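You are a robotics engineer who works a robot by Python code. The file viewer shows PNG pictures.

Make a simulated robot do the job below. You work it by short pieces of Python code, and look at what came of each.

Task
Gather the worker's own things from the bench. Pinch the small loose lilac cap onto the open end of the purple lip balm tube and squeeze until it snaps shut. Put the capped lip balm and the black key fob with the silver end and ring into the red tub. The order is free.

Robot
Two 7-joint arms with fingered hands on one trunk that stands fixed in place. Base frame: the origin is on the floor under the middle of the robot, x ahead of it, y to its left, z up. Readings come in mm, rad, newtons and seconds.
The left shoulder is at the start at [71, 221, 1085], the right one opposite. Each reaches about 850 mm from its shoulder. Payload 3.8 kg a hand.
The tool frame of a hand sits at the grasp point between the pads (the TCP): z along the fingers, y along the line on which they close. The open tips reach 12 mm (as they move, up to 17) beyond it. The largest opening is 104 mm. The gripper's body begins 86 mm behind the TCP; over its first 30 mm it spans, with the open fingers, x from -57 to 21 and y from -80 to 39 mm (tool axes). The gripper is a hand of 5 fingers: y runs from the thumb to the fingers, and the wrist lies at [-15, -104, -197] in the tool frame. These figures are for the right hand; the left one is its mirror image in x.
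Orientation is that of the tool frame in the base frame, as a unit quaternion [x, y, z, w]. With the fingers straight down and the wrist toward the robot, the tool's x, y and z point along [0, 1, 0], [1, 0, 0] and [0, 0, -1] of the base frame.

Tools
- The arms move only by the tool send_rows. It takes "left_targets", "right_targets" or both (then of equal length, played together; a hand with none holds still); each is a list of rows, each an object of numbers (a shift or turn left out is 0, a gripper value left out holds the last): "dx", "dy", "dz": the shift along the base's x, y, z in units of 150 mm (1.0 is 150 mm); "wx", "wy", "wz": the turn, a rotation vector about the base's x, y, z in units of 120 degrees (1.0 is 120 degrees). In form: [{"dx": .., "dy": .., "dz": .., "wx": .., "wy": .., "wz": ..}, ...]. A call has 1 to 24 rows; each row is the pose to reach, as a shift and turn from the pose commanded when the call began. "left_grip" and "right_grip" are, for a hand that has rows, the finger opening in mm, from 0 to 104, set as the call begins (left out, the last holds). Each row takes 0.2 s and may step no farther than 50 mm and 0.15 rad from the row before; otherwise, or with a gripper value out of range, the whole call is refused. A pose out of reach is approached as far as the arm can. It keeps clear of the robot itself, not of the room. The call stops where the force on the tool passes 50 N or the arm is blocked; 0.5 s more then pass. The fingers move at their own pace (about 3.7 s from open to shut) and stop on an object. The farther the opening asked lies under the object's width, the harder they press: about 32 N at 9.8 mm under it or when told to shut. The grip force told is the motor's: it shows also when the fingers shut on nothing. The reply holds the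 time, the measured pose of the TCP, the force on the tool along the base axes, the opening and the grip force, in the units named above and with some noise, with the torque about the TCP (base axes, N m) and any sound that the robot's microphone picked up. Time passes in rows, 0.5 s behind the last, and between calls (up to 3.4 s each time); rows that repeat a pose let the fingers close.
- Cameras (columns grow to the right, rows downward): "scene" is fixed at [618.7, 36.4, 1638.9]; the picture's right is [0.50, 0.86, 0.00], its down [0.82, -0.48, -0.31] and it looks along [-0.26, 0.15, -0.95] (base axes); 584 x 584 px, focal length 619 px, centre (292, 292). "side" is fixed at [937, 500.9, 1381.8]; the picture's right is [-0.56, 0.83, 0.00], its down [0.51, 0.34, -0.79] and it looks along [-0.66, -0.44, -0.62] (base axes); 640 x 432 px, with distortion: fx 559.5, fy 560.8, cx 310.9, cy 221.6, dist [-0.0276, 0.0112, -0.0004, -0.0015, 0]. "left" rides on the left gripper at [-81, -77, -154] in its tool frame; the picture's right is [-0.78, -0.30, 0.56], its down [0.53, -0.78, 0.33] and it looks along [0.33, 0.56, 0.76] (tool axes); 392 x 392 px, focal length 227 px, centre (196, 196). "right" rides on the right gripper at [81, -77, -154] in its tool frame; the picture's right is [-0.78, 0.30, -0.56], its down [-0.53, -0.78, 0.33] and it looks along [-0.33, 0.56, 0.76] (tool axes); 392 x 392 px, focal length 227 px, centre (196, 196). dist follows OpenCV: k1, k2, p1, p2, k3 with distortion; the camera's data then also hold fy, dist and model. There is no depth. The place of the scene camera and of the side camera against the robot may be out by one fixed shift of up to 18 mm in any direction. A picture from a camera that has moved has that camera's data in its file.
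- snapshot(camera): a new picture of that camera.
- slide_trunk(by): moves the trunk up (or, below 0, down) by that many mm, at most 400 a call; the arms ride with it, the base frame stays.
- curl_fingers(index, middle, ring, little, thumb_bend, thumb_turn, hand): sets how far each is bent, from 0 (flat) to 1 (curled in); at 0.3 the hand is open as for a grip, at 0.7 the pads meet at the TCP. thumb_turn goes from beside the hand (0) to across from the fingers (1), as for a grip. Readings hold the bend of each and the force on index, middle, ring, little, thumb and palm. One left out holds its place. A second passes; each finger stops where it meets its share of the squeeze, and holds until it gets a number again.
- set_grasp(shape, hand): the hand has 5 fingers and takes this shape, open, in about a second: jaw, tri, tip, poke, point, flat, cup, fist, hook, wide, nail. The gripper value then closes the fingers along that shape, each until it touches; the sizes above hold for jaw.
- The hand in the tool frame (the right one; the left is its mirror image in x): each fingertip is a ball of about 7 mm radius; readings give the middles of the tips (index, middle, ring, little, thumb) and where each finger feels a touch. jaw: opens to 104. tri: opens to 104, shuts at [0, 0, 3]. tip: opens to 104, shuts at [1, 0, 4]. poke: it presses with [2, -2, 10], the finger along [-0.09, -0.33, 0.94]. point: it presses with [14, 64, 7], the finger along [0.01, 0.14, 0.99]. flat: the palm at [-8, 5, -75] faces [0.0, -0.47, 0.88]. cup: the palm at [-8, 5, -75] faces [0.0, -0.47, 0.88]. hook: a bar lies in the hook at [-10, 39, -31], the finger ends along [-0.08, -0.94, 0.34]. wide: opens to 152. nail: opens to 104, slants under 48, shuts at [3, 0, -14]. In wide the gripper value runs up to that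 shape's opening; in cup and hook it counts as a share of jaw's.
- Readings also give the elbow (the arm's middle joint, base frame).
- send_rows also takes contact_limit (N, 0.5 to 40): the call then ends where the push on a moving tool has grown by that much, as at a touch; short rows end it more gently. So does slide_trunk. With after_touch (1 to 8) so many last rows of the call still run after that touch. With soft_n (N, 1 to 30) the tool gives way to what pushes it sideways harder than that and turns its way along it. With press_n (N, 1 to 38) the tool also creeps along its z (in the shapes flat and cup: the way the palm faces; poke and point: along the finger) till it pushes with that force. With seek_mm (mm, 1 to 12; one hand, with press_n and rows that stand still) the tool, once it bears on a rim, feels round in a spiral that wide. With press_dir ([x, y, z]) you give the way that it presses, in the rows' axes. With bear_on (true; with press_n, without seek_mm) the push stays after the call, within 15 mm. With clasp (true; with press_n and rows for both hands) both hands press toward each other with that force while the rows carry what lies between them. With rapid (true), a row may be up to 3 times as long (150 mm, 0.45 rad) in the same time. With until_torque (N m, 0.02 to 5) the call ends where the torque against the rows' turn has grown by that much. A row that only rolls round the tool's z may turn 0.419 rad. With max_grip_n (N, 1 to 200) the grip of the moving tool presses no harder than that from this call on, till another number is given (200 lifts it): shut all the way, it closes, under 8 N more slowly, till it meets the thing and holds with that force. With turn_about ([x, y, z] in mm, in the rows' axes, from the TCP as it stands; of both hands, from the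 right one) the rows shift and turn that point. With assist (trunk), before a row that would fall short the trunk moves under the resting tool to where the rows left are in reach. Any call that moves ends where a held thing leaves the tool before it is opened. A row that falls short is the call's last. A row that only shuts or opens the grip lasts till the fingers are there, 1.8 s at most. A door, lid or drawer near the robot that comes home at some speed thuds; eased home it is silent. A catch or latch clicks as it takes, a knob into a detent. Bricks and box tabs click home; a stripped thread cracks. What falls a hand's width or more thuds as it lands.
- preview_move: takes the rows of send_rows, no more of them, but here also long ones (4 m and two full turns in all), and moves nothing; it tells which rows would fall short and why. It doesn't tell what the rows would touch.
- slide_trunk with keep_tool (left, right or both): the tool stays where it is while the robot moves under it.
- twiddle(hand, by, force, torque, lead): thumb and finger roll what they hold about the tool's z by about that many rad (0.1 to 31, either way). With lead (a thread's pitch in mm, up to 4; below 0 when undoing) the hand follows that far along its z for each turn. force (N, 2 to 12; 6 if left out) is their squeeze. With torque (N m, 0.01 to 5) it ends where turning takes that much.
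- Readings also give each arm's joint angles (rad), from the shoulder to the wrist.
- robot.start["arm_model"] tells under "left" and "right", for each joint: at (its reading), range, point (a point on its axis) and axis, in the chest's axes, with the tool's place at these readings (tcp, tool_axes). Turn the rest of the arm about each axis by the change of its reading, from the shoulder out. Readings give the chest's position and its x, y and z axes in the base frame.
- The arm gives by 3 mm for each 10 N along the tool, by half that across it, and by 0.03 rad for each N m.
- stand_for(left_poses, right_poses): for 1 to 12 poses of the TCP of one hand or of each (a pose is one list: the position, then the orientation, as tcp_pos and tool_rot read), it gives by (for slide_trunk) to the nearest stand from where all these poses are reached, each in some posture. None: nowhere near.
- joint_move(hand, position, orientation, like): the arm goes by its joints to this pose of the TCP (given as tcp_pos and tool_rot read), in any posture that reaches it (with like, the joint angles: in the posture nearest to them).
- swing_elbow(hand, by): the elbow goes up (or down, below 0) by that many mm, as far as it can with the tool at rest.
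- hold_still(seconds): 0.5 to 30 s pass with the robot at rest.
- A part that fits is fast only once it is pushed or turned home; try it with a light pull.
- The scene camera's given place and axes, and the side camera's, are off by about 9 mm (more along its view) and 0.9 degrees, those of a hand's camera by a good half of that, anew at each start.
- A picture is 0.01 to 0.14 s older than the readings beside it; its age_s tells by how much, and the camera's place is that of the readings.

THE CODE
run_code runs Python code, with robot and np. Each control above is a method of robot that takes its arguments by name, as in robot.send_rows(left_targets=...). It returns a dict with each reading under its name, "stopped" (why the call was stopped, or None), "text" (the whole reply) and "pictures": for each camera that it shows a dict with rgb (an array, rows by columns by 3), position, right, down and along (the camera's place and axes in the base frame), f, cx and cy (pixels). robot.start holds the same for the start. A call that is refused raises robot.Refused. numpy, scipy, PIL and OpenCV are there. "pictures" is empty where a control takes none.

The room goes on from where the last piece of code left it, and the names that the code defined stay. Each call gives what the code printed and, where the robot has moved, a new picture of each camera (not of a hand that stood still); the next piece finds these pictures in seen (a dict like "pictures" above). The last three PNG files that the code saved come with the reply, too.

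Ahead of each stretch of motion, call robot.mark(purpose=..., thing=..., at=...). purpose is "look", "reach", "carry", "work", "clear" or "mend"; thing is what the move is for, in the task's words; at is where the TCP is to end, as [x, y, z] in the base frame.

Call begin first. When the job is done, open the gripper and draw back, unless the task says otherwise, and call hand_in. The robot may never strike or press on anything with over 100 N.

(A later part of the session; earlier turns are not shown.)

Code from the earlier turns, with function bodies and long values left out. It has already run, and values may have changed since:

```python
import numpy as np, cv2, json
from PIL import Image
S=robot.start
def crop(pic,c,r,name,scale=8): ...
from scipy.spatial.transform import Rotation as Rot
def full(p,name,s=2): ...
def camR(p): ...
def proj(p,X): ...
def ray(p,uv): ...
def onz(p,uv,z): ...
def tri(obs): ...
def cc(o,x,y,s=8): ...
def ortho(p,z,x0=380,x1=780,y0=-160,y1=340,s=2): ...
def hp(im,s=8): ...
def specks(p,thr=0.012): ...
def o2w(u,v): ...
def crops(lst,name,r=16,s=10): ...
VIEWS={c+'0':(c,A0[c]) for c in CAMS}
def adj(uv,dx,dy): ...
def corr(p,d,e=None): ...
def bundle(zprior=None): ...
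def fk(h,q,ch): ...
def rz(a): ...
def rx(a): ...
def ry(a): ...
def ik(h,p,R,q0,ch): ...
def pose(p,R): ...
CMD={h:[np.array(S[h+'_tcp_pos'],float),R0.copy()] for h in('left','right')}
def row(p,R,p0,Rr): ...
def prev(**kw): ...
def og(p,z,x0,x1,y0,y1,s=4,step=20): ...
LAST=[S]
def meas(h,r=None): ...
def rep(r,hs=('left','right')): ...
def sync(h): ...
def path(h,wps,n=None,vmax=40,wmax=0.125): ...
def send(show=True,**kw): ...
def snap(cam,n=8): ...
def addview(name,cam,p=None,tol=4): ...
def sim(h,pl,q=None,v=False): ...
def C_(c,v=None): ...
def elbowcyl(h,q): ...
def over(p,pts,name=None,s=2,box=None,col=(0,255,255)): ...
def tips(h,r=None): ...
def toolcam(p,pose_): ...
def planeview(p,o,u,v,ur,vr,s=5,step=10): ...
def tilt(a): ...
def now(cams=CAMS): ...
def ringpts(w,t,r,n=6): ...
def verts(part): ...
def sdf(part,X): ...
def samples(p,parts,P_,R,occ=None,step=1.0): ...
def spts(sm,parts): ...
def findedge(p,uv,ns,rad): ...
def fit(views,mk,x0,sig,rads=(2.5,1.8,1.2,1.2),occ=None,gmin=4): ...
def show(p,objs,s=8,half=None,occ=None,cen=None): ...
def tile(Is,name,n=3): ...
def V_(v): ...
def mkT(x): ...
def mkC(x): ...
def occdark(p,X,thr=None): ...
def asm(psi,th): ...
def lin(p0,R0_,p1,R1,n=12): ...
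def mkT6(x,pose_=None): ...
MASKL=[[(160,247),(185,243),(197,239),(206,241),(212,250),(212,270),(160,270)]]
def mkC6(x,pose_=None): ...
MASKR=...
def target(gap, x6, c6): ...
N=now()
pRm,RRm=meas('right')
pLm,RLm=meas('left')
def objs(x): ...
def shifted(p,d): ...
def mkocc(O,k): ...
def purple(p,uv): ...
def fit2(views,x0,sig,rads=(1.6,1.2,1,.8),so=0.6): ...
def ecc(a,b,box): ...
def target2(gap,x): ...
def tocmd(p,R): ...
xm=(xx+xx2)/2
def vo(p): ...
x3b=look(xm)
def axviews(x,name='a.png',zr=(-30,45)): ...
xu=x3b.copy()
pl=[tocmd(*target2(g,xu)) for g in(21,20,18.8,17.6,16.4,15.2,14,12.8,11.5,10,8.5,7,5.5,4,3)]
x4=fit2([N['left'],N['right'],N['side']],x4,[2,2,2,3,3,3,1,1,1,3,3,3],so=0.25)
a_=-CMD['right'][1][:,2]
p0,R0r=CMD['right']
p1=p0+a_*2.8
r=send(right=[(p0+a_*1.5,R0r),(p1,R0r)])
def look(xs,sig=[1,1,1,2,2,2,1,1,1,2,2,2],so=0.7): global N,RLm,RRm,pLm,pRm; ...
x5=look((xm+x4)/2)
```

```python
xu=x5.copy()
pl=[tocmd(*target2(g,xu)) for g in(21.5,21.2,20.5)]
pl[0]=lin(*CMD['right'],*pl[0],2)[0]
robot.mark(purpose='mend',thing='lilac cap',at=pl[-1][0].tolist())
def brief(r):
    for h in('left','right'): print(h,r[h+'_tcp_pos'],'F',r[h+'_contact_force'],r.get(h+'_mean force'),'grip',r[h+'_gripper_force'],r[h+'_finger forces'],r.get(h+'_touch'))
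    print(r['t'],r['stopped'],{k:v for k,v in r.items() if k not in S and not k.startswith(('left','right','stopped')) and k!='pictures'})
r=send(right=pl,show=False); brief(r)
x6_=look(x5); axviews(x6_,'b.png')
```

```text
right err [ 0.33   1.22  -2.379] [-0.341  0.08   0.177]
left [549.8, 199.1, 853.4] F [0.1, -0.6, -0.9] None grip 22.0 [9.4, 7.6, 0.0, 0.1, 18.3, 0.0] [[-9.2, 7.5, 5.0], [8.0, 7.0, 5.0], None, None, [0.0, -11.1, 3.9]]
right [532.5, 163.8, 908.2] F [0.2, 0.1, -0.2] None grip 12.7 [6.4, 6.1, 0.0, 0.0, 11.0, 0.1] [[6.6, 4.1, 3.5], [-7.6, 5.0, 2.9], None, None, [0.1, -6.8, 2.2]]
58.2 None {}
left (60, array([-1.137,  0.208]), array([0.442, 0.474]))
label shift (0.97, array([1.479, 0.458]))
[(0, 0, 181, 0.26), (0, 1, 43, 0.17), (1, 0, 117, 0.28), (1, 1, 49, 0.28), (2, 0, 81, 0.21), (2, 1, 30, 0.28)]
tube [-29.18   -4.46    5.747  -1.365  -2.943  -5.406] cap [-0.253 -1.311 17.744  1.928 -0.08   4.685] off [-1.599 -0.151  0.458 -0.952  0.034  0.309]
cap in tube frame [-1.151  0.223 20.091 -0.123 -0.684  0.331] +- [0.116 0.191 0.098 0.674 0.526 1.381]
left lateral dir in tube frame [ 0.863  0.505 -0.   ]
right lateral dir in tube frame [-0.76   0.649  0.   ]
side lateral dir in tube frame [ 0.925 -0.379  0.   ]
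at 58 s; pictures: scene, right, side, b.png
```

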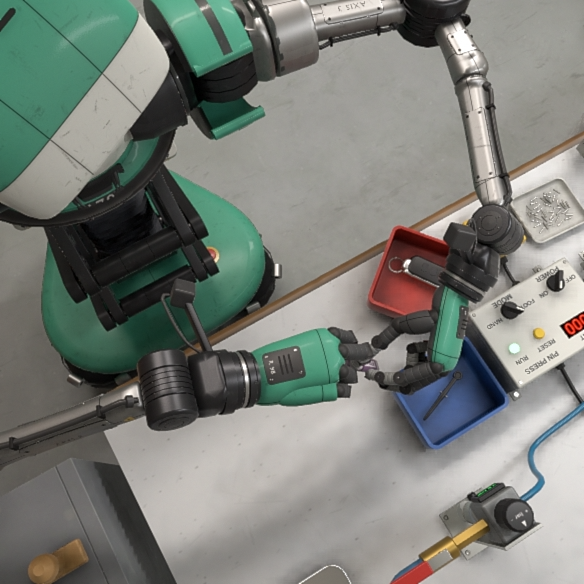

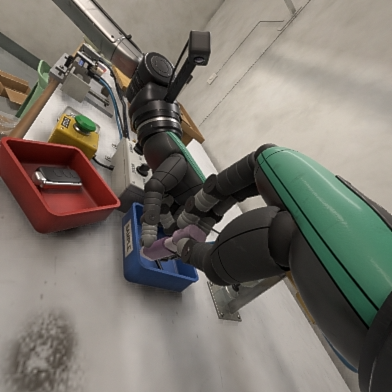

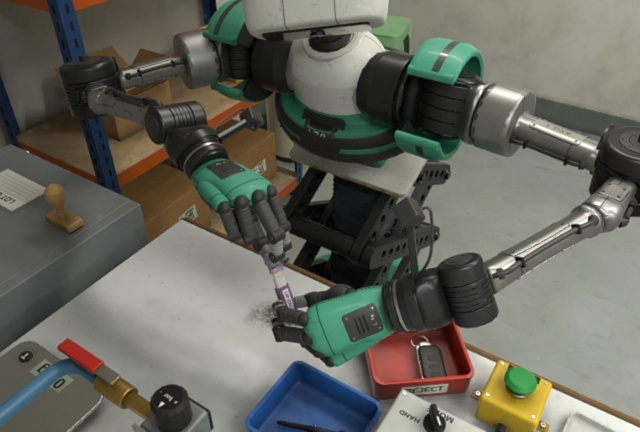

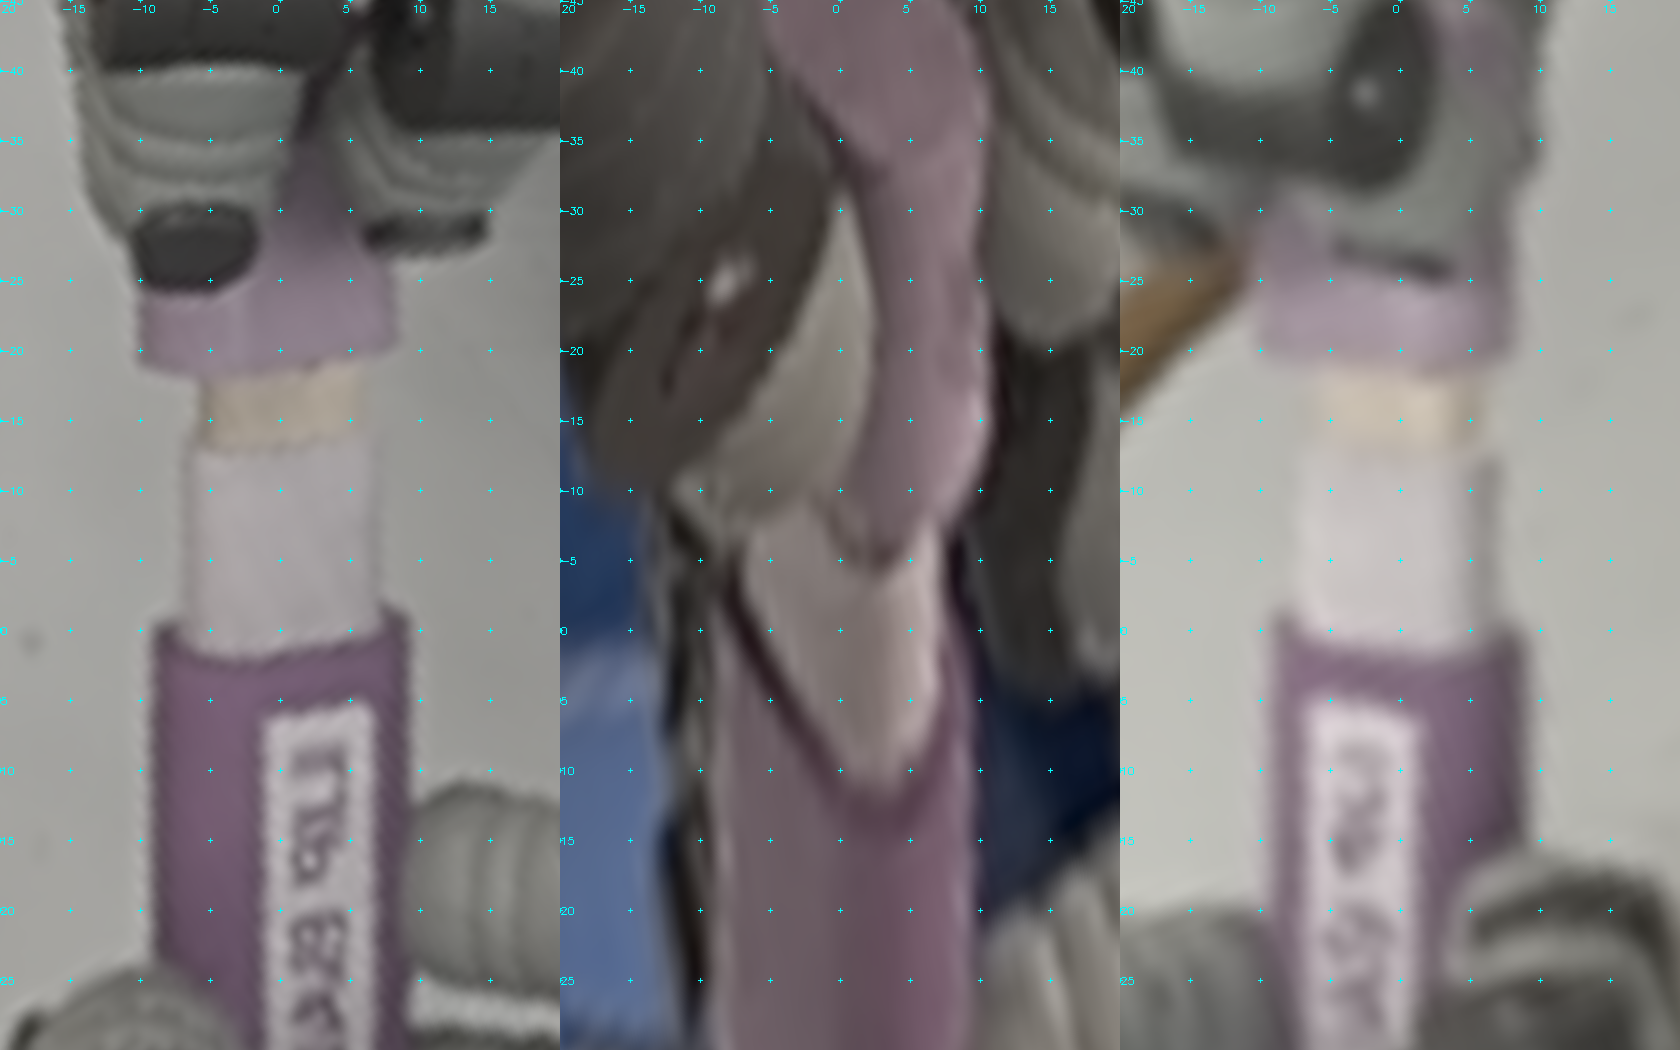

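```python
def step(x,moves,**kw):
    (_,Pt,Rt_),_=objs(x); p0,R=CMD['right']
    r=send(right=[(p0+Rt_@np.array(m,float),R) for m in moves],show=False,**kw); brief(r)
    xs=x[:12].copy(); xs[[0,8]]=0.5*xs[[0,8]]+0.5*np.array([-28.7,18.5]); 
    xn=look(xs); axviews(xn,'b.png'); return xn
x7=step(x6_,[(1.0,-0.15,-0.1),(1.3,-0.2,-0.6)])
```

```text
right err [ 0.376 -0.139 -1.446] [-0.232  0.064  0.184]
left [549.9, 199.1, 853.4] F [-0.2, -0.2, 0.2] None grip 22.3 [10.1, 7.1, 0.1, 0.1, 18.3, 0.0] [[-10.1, 7.3, 4.0], [7.6, 7.5, 5.5], None, None, [-1.5, -10.8, 3.5]]
right [533.8, 162.1, 908.5] F [0.2, -0.7, -0.1] None grip 12.7 [6.4, 6.0, 0.0, 0.0, 11.1, 0.0] [[7.1, 3.5, 4.2], [-6.8, 4.8, 3.6], None, None, [0.1, -5.5, 3.4]]
58.8 None {}
left (58, array([-1.134,  0.181]), array([0.395, 0.384]))
label shift (0.98, array([ 1.97 , -0.821]))
[(0, 0, 171, 0.27), (0, 1, 44, 0.19), (1, 0, 113, 0.28), (1, 1, 48, 0.26), (2, 0, 82, 0.25), (2, 1, 29, 0.22)]
tube [-29.179  -3.18    6.267  -0.683   0.047  -4.295] cap [ 0.717 -0.566 19.659  0.125 -0.808  4.293] off [-1.029 -0.521 -0.026  1.606 -0.015 -0.018]
cap in tube frame [-2.755  0.776 19.004  1.214 -4.333 -0.362] +- [0.121 0.2   0.094 0.656 0.512 1.397]
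left lateral dir in tube frame [0.864 0.504 0.   ]
right lateral dir in tube frame [-0.706  0.708 -0.   ]
side lateral dir in tube frame [ 0.925 -0.38   0.   ]
at 59 s; pictures: scene, side, b.png
```

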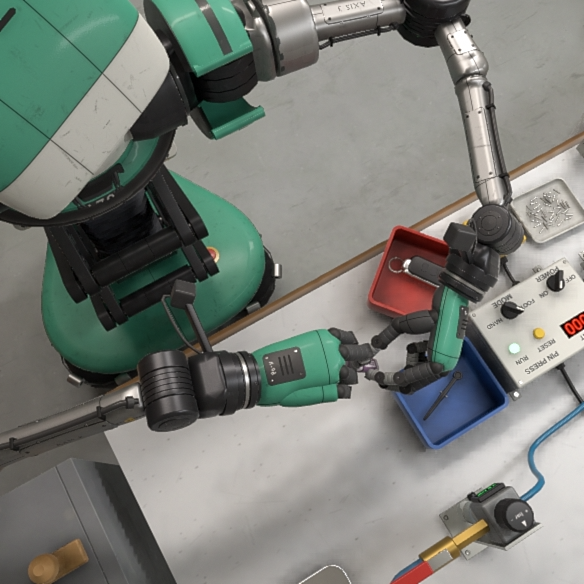

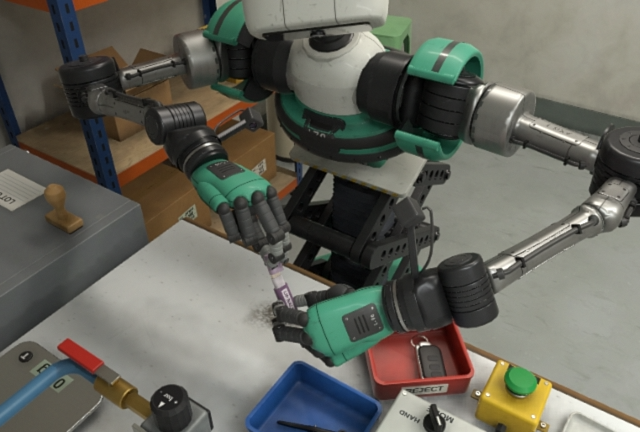

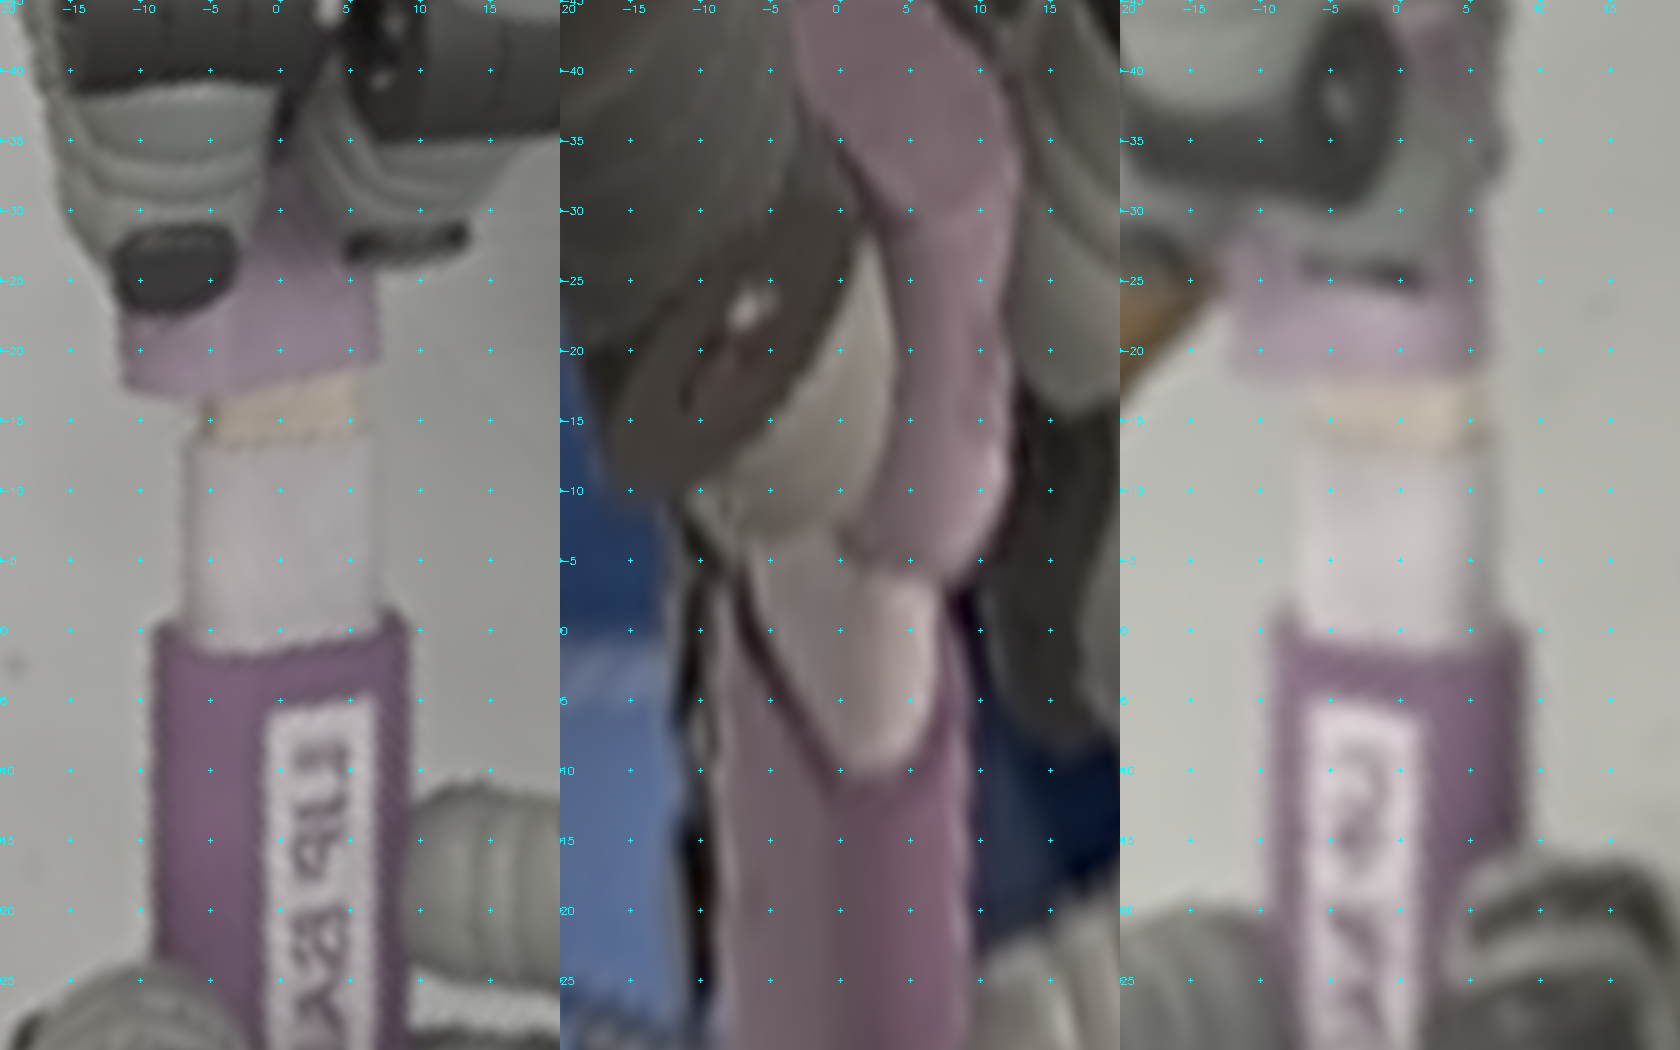

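```python
ref=N['left']
def tubeim(p):
    x0,y0,x1,y1=176,200,236,248
    m=np.zeros((392,392),np.uint8); cv2.fillPoly(m,[np.array([(184,234),(220,211),(230,228),(208,238),(186,240)])],1)
    A=ref['rgbf'].mean(2).astype(np.float32); B=p['rgbf'].mean(2).astype(np.float32)
    W=np.eye(2,3,dtype=np.float32); c_,W=cv2.findTransformECC(B[y0:y1,x0:x1].copy(),A[y0:y1,x0:x1].copy(),W,cv2.MOTION_EUCLIDEAN,(3,200,1e-7),m[y0:y1,x0:x1].copy(),1)
    W=cv2.invertAffineTransform(W); f=lambda u:(W@np.array([u[0]-x0,u[1]-y0,1])-[u[0]-x0,u[1]-y0]).round(2)
    return round(c_,3),'mid',f((198,236)),'tip',f((245,208))
refR=N['right']
for i in range(6):
    r=robot.hold_still(seconds=0.5); LAST[0]=r
    print(r['t'],tubeim(snap('left',3)),'cap',ecc(refR,snap('right',3),(172,222,208,242)),r.get('left_mean force'),r['left_gripper_force'],r['left_finger forces'],r['right_gripper_force'])
```

```text
59.3 (1.0, 'mid', array([-0.01, -0.01]), 'tip', array([-0.,  0.])) cap (1.0, array([ 0.029, -0.062])) [0.2, 0.15, -0.28] 22.0 [10.1, 7.3, 0.1, 0.0, 18.3, 0.1] 12.6
59.8 (1.0, 'mid', array([-0.02, -0.01]), 'tip', array([-0.  ,  0.02])) cap (1.0, array([ 0.024, -0.054])) [-0.58, 0.58, -0.17] 22.1 [10.0, 7.2, 0.0, 0.0, 18.3, 0.0] 12.6
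60.3 (1.0, 'mid', array([-0.01, -0.01]), 'tip', array([0.01, 0.04])) cap (1.0, array([ 0.021, -0.071])) [0.31, -0.31, -0.09] 22.2 [10.1, 7.1, 0.0, 0.1, 18.2, 0.1] 11.9
60.9 (1.0, 'mid', array([-0.01, -0.02]), 'tip', array([0.01, 0.02])) cap (1.0, array([ 0.   , -0.052])) [0.19, 0.25, -0.28] 22.1 [10.0, 7.2, 0.0, 0.1, 18.3, 0.1] 12.3
61.4 (0.999, 'mid', array([-0.01,  0.01]), 'tip', array([-0.  ,  0.03])) cap (1.0, array([ 0.001, -0.073])) [0.27, -0.31, -0.24] 21.9 [9.8, 7.5, 0.0, 0.0, 18.5, 0.0] 12.2
61.9 (0.99, 'mid', array([-0.2 ,  0.13]), 'tip', array([0.02, 0.49])) cap (1.0, array([ 0.007, -0.081])) [-0.28, 0.29, -0.18] 21.8 [10.0, 7.7, 0.1, 0.0, 18.5, 0.0] 13.2
at 62 s; pictures: scene, side
```

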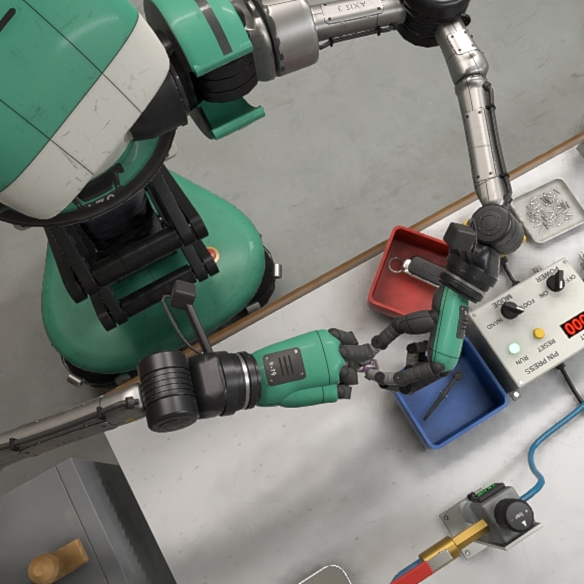

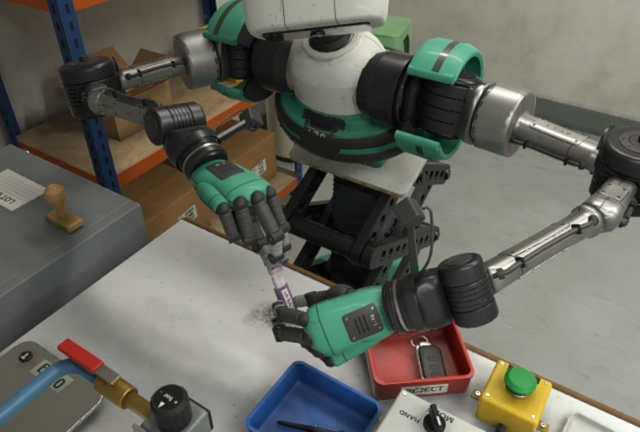

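```python
x8=look(x7[:12])
def relx(x):
    (_,Pt,Rt_),(_,Pc,Rc)=objs(x); return np.r_[Rt_.T@(Pc-Pt),np.degrees(Rot.from_matrix(Rt_.T@Rc@np.diag([-1,-1,1.])).as_rotvec())]
d=relx(x8)
x9=step(x8,[(-0.6*d[0],-0.6*d[1],0.2),(-d[0],-d[1],0.0)])
```

```text
left (58, array([-1.157,  0.173]), array([0.396, 0.352]))
label shift (0.97, array([ 1.793, -0.551]))
[(0, 0, 176, 0.29), (0, 1, 44, 0.14), (1, 0, 114, 0.28), (1, 1, 49, 0.24), (2, 0, 79, 0.22), (2, 1, 28, 0.23)]
tube [-29.225  -3.485   6.22   -0.659  -0.557  -4.445] cap [ 0.36  -0.687 19.791  0.239 -0.58   4.687] off [-1.097 -0.476 -0.416  1.115 -0.055  0.105]
cap in tube frame [-1.756  0.672 18.989  1.058 -3.501 -0.606] +- [0.113 0.179 0.095 0.594 0.507 1.353]
right err [ 0.217  1.273 -2.33 ] [-0.232  0.064  0.184]
left [549.9, 199.2, 853.4] F [-0.3, -0.4, -0.2] None grip 21.7 [9.9, 7.7, 0.0, 0.0, 18.5, 0.1] [[-10.1, 7.1, 4.6], [8.3, 7.3, 6.1], None, None, [-1.0, -10.6, 3.7]]
right [535.1, 162.4, 907.2] F [1.1, -0.1, -0.7] None grip 12.8 [6.8, 6.2, 0.0, 0.0, 11.6, 0.0] [[7.3, 4.0, 4.6], [-7.5, 4.7, 2.7], None, None, [-0.7, -6.3, 2.7]]
62.7 None {}
left (60, array([-1.149,  0.155]), array([0.415, 0.442]))
label shift (0.97, array([ 1.78 , -0.541]))
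[(0, 0, 179, 0.27), (0, 1, 44, 0.18), (1, 0, 119, 0.27), (1, 1, 49, 0.3), (2, 0, 82, 0.23), (2, 1, 27, 0.26)]
tube [-29.052  -3.777   5.811  -0.698  -0.558  -5.286] cap [-0.128 -0.278 17.59   1.576 -1.022  4.643] off [-0.814 -0.79   0.015  0.37  -0.495  0.152]
cap in tube frame [-0.006  0.535 19.874 -0.19  -3.995  0.237] +- [0.126 0.211 0.094 0.724 0.5   1.427]
left lateral dir in tube frame [0.857 0.515 0.   ]
right lateral dir in tube frame [-0.731  0.683 -0.   ]
side lateral dir in tube frame [ 0.93  -0.368 -0.   ]
at 63 s; pictures: scene, side, b.png
```

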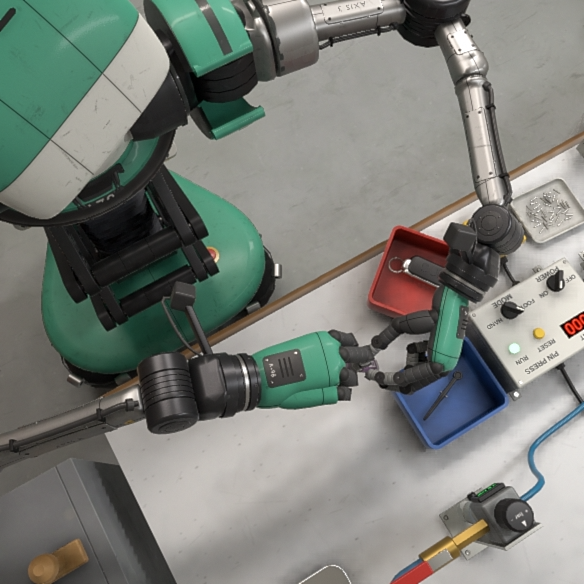

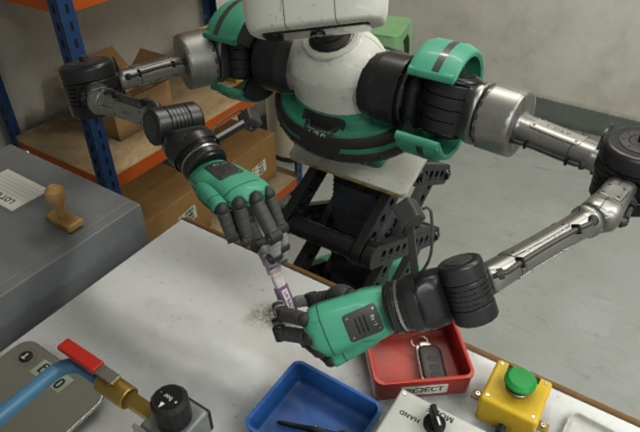

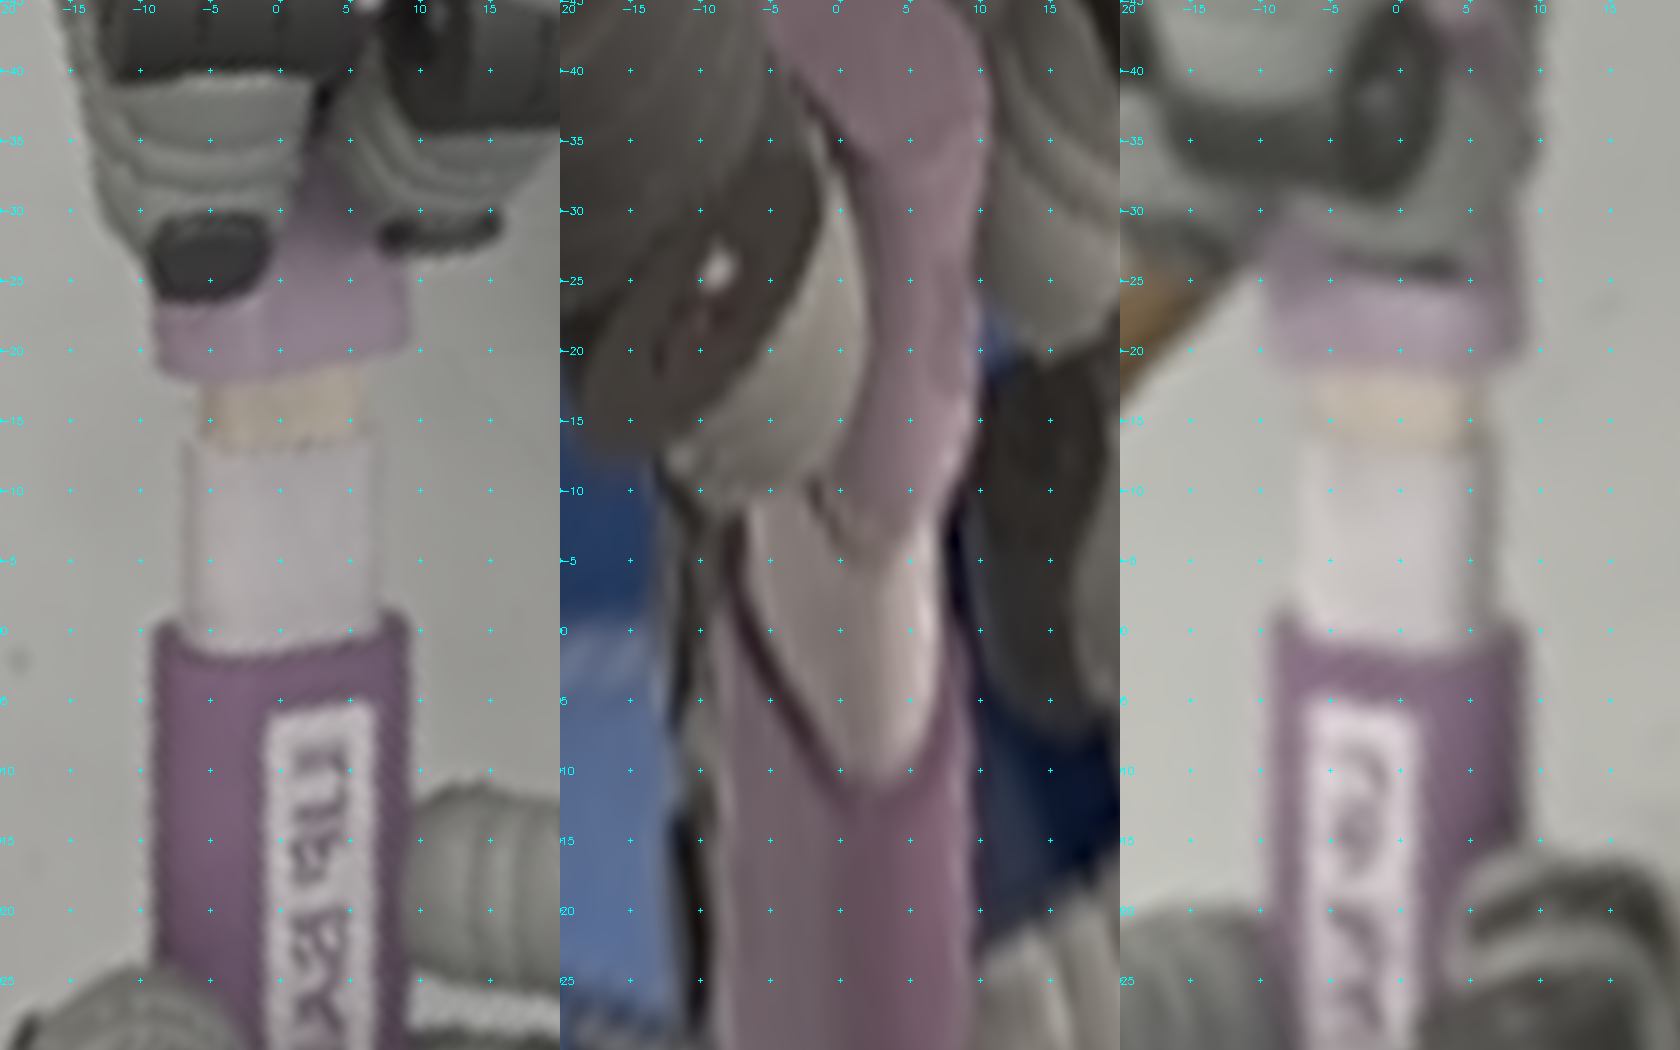

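```python
robot.mark(purpose='work',thing='lilac cap',at=target2(0,x9)[0].tolist())
x10=step(x9,[(0.1,-0.4,-1.0),(0.1,-0.45,-2.3),(0.15,-0.45,-3.5)])
```

```text
right err [ 0.134  0.028 -2.1  ] [-0.232  0.064  0.184]
left [549.9, 199.1, 853.4] F [1.0, -0.1, -0.2] None grip 22.1 [9.9, 7.6, 0.0, 0.0, 18.5, 0.0] [[-9.8, 6.6, 4.4], [8.2, 6.4, 5.7], None, None, [-0.8, -10.8, 4.2]]
right [535.5, 162.5, 904.2] F [-0.1, -0.4, 1.5] None grip 12.0 [6.8, 6.3, 0.0, 0.0, 11.6, 0.1] [[6.2, 3.6, 3.3], [-7.3, 4.8, 3.5], None, None, [-0.3, -6.5, 2.6]]
63.7 None {}
left (60, array([-1.139,  0.137]), array([0.38 , 0.313]))
label shift (0.97, array([ 1.783, -0.538]))
[(0, 0, 173, 0.27), (0, 1, 43, 0.19), (1, 0, 115, 0.27), (1, 1, 48, 0.23), (2, 0, 71, 0.2), (2, 1, 28, 0.29)]
tube [-29.253  -3.796   6.073  -0.618  -0.471  -5.076] cap [ 0.047 -0.726 18.029  2.31  -1.196  4.584] off [-1.216 -0.728 -0.822  0.99  -0.276  0.274]
cap in tube frame [ 0.291 -0.898 16.504 -1.002 -4.289  0.066] +- [0.119 0.197 0.097 0.694 0.528 1.392]
left lateral dir in tube frame [ 0.859  0.511 -0.   ]
right lateral dir in tube frame [-0.738  0.675  0.   ]
side lateral dir in tube frame [ 0.929 -0.37  -0.   ]
at 64 s; pictures: scene, right, side, b.png
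```

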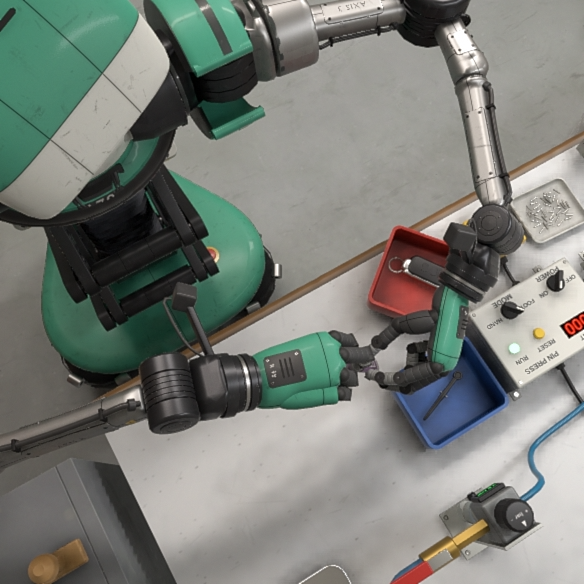

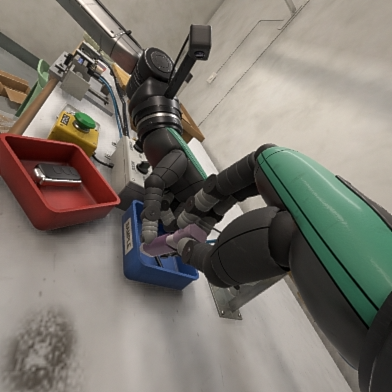

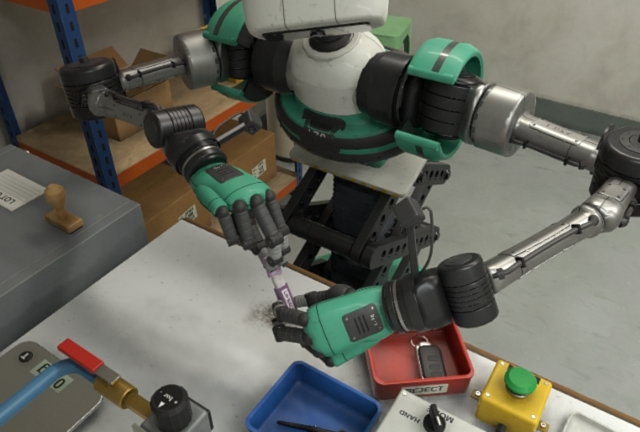

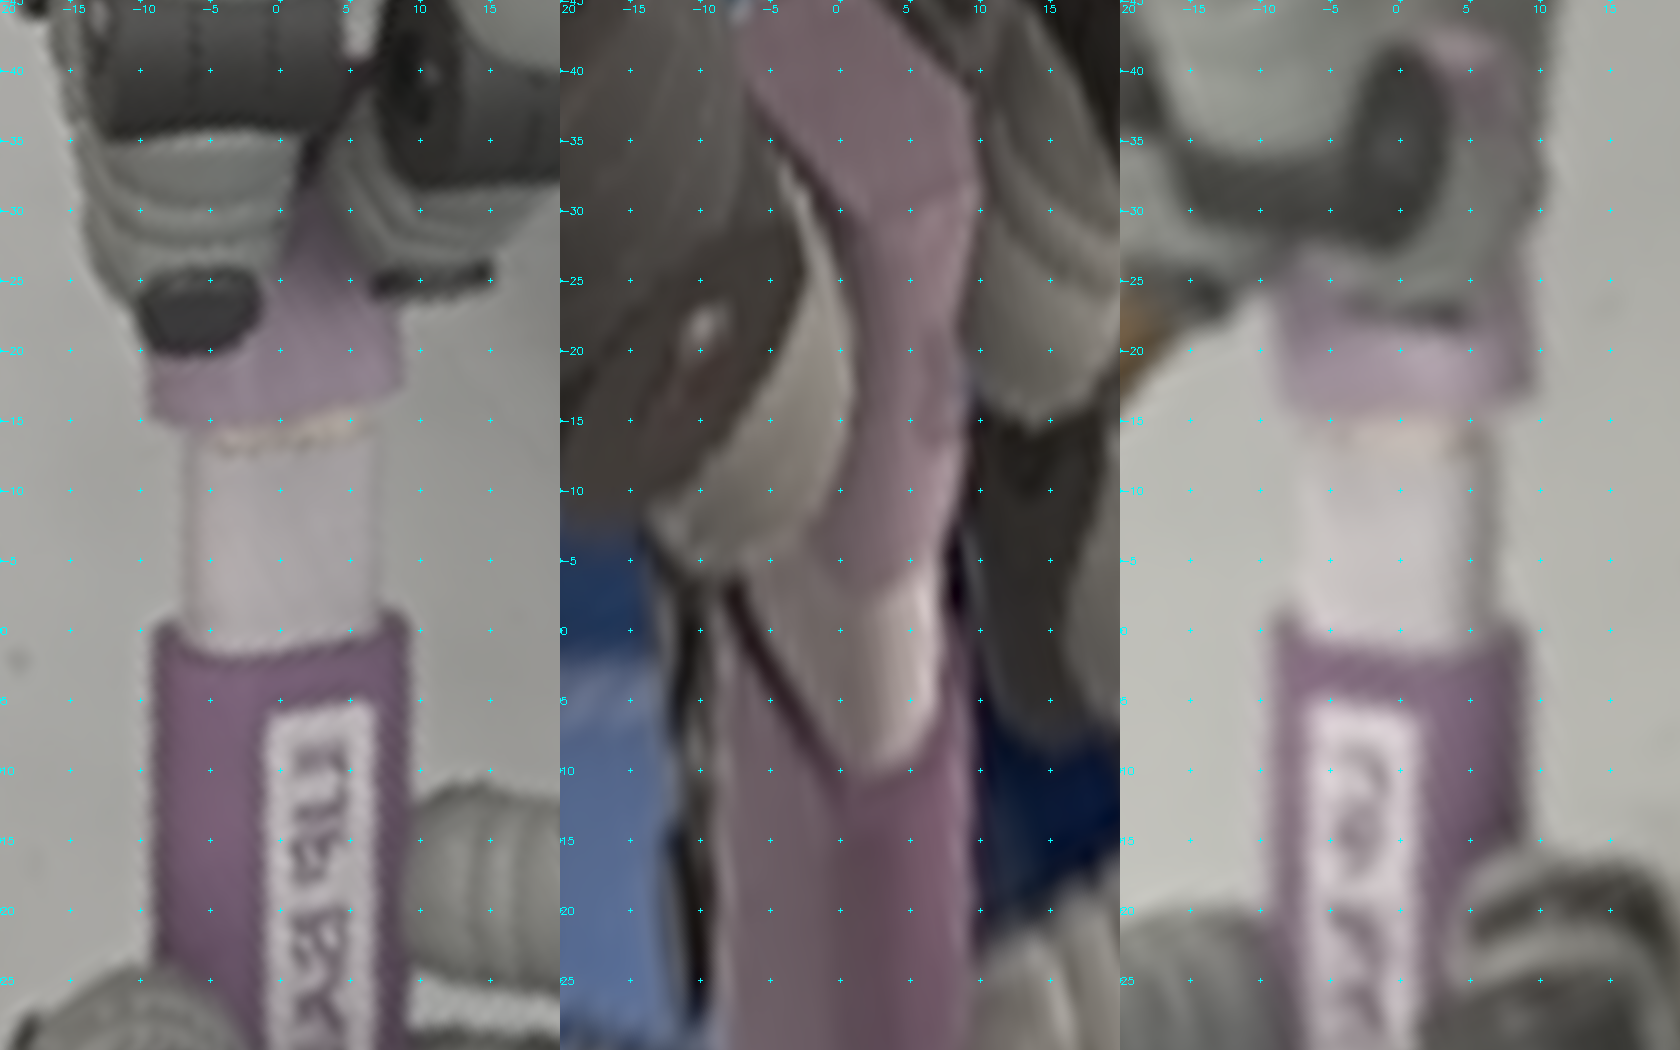

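```python
x11=step(x10,[(-0.25,0.7,-0.6),(-0.3,0.85,-1.7),(-0.3,0.85,-2.9),(-0.3,0.85,-4.1)])
```

```text
right err [-0.107  1.089 -2.155] [-0.232  0.064  0.184]
left [549.9, 199.1, 853.3] F [-0.4, -0.2, 0.5] None grip 22.2 [10.0, 7.6, 0.0, 0.1, 18.6, 0.0] [[-10.6, 7.5, 5.4], [8.2, 7.5, 6.8], None, None, [-1.2, -11.1, 3.8]]
right [535.8, 166.4, 901.1] F [-0.4, -0.3, 0.0] None grip 12.5 [6.8, 6.2, 0.0, 0.1, 11.5, 0.0] [[6.7, 3.7, 4.1], [-6.5, 5.4, 2.9], None, None, [-0.2, -5.8, 3.0]]
64.7 None {}
left (63, array([-1.084,  0.187]), array([0.463, 0.52 ]))
label shift (0.97, array([ 1.802, -0.533]))
[(0, 0, 147, 0.23), (0, 1, 44, 0.17), (1, 0, 112, 0.28), (1, 1, 47, 0.21), (2, 0, 56, 0.17), (2, 1, 27, 0.21)]
tube [-29.483  -3.655   5.908  -0.706  -0.305  -4.36 ] cap [-0.925 -0.988 17.467  2.11  -1.386  4.758] off [-1.292 -0.581  0.05   0.826 -0.236  0.354]
cap in tube frame [ 0.211  0.356 12.321 -0.726 -4.621 -0.826] +- [0.115 0.184 0.097 0.658 0.533 1.384]
left lateral dir in tube frame [ 0.865  0.502 -0.   ]
right lateral dir in tube frame [-0.721  0.693  0.   ]
side lateral dir in tube frame [ 0.924 -0.381 -0.   ]
at 65 s; pictures: scene, right, side, b.png
```

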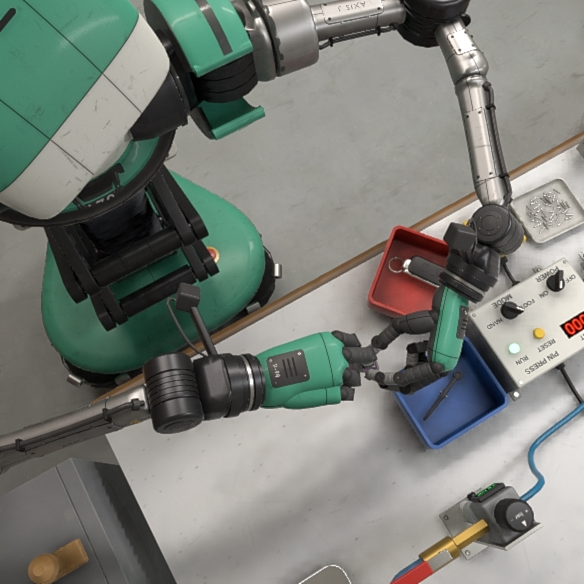

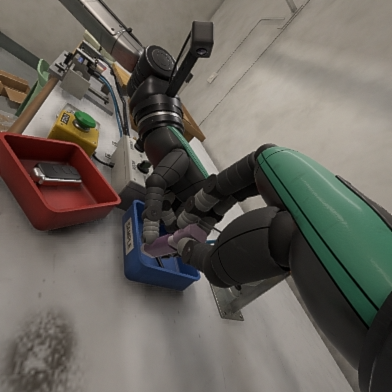

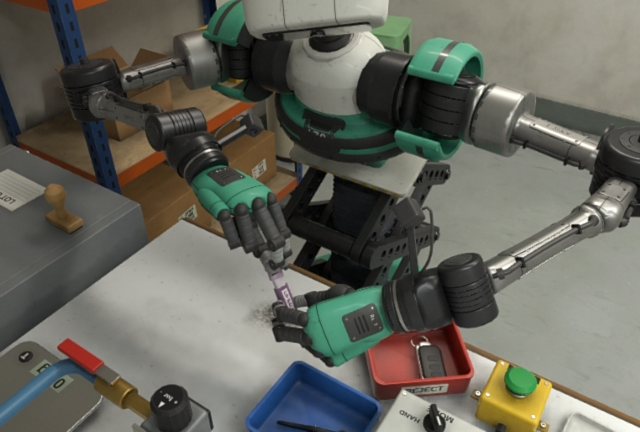

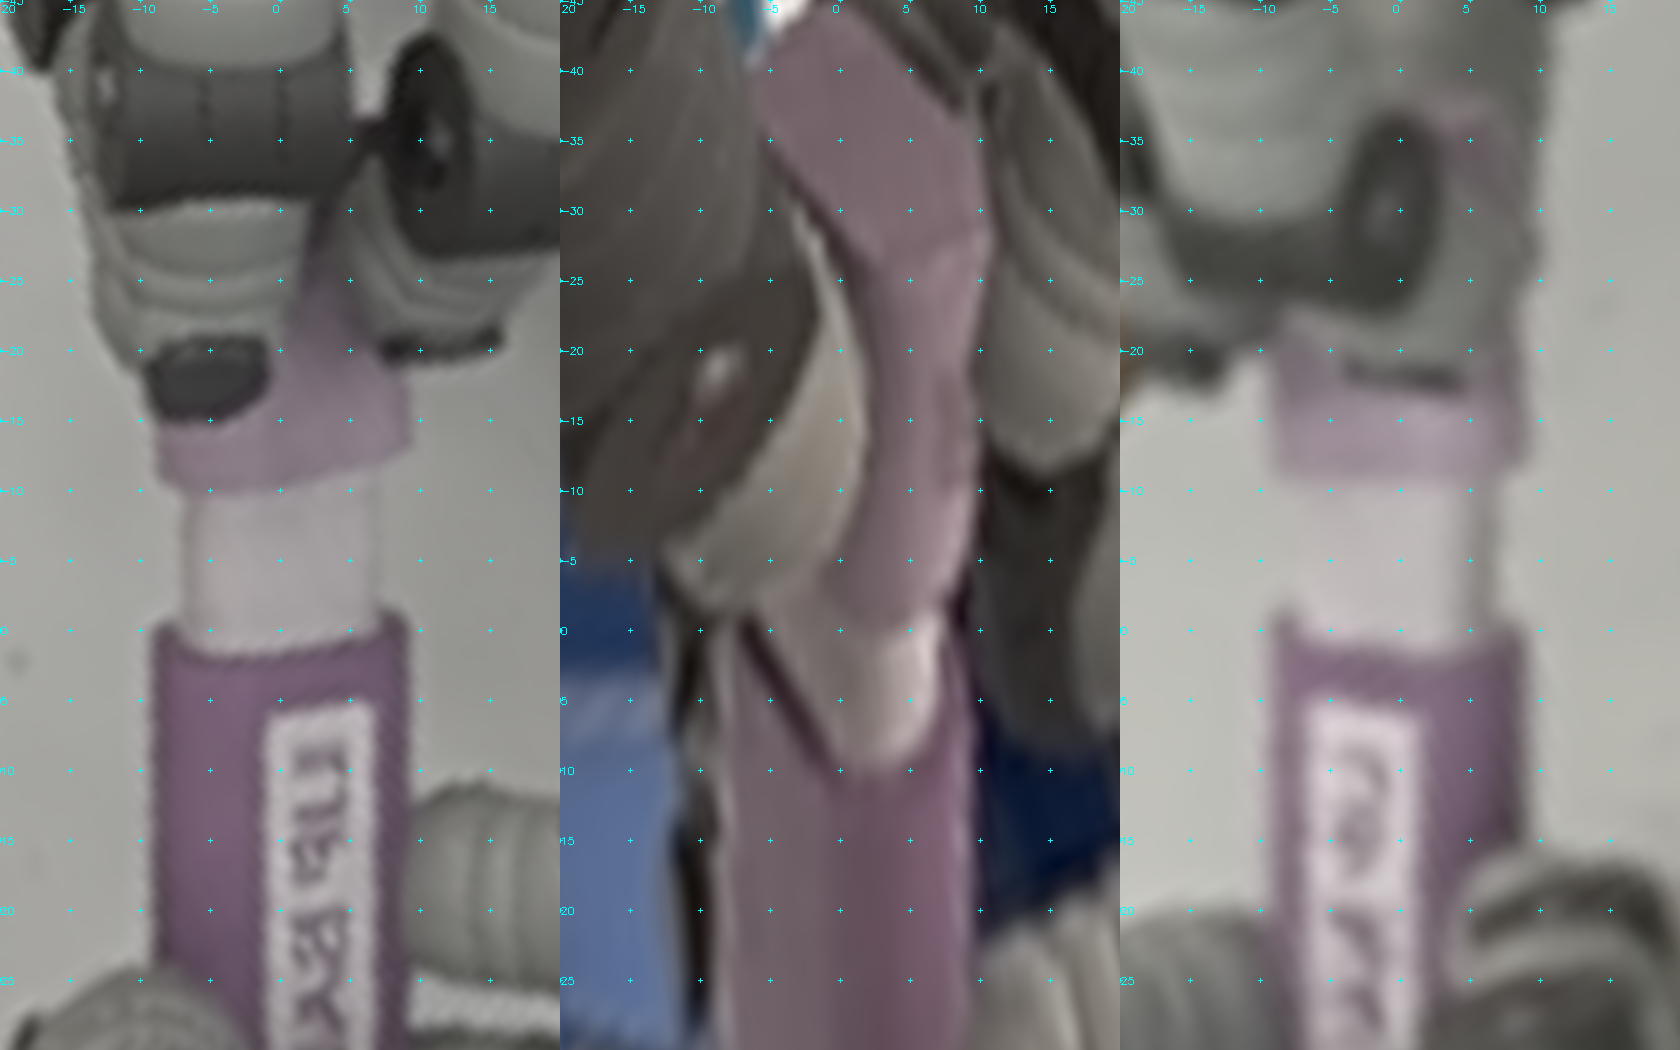

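```python
(_,Pt,Rt_),(_,Pc,Rc)=objs(x11); p0,Rr=CMD['right']; mo=np.array([0,-0.7,18.5]); m0=p0+Rr@mo
pl=[]
for s_ in(1.2,2.6,4,5.4,6.8,8,9,10,11,12,13,14):
    f=min(1,s_/7); R=Rot.from_rotvec(Rt_@np.radians([0.5,4.2,0.3])*f).as_matrix()@Rr
    pl.append((m0+Rt_@np.array([-0.2*f,-0.2*f,-s_])-R@mo,R))
AX=Rt_.copy(); plan=pl
r=send(right=pl,contact_limit=5,show=False); brief(r)
xs=x11[:12].copy(); x12=look(xs); axviews(x12,'b.png')
```

```text
right err [-0.261  1.238 -0.385] [-0.282 -0.04   0.064]
left [549.9, 199.5, 852.8] F [1.6, 2.5, -4.6] None grip 22.4 [10.5, 8.1, 0.0, 0.0, 18.7, 0.1] [[-10.5, 7.8, 4.3], [7.4, 6.9, 6.0], None, None, [-0.4, -11.4, 4.4]]
right [538.5, 172.9, 890.7] F [-1.4, -1.7, 3.8] None grip 18.1 [9.4, 8.4, 0.0, 0.0, 17.3, 0.1] [[8.6, 3.9, 2.9], [-7.4, 5.7, 3.6], None, None, [-0.2, -6.1, 2.0]]
67.8 None {}
left (55, array([-1.251,  0.091]), array([0.407, 0.382]))
label shift (0.98, array([1.342, 0.033]))
[(0, 0, 94, 0.23), (0, 1, 39, 0.26), (1, 0, 81, 0.32), (1, 1, 48, 0.28), (2, 0, 29, 0.24), (2, 1, 30, 0.25)]
tube [-28.802  -3.378   5.97   -1.656  -1.504  -4.384] cap [-1.557 -2.694 17.041  3.332 -0.066  4.633] off [-1.427  0.263  0.537 -0.087  0.442  0.478]
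cap in tube frame [ 0.475 -0.557  1.371 -0.689  1.88  -0.298] +- [0.133 0.227 0.213 0.847 0.64  1.465]
left lateral dir in tube frame [ 0.865  0.502 -0.   ]
right lateral dir in tube frame [-0.806  0.592 -0.   ]
side lateral dir in tube frame [ 0.922 -0.387 -0.   ]
at 68 s; pictures: scene, right, side, b.png
```

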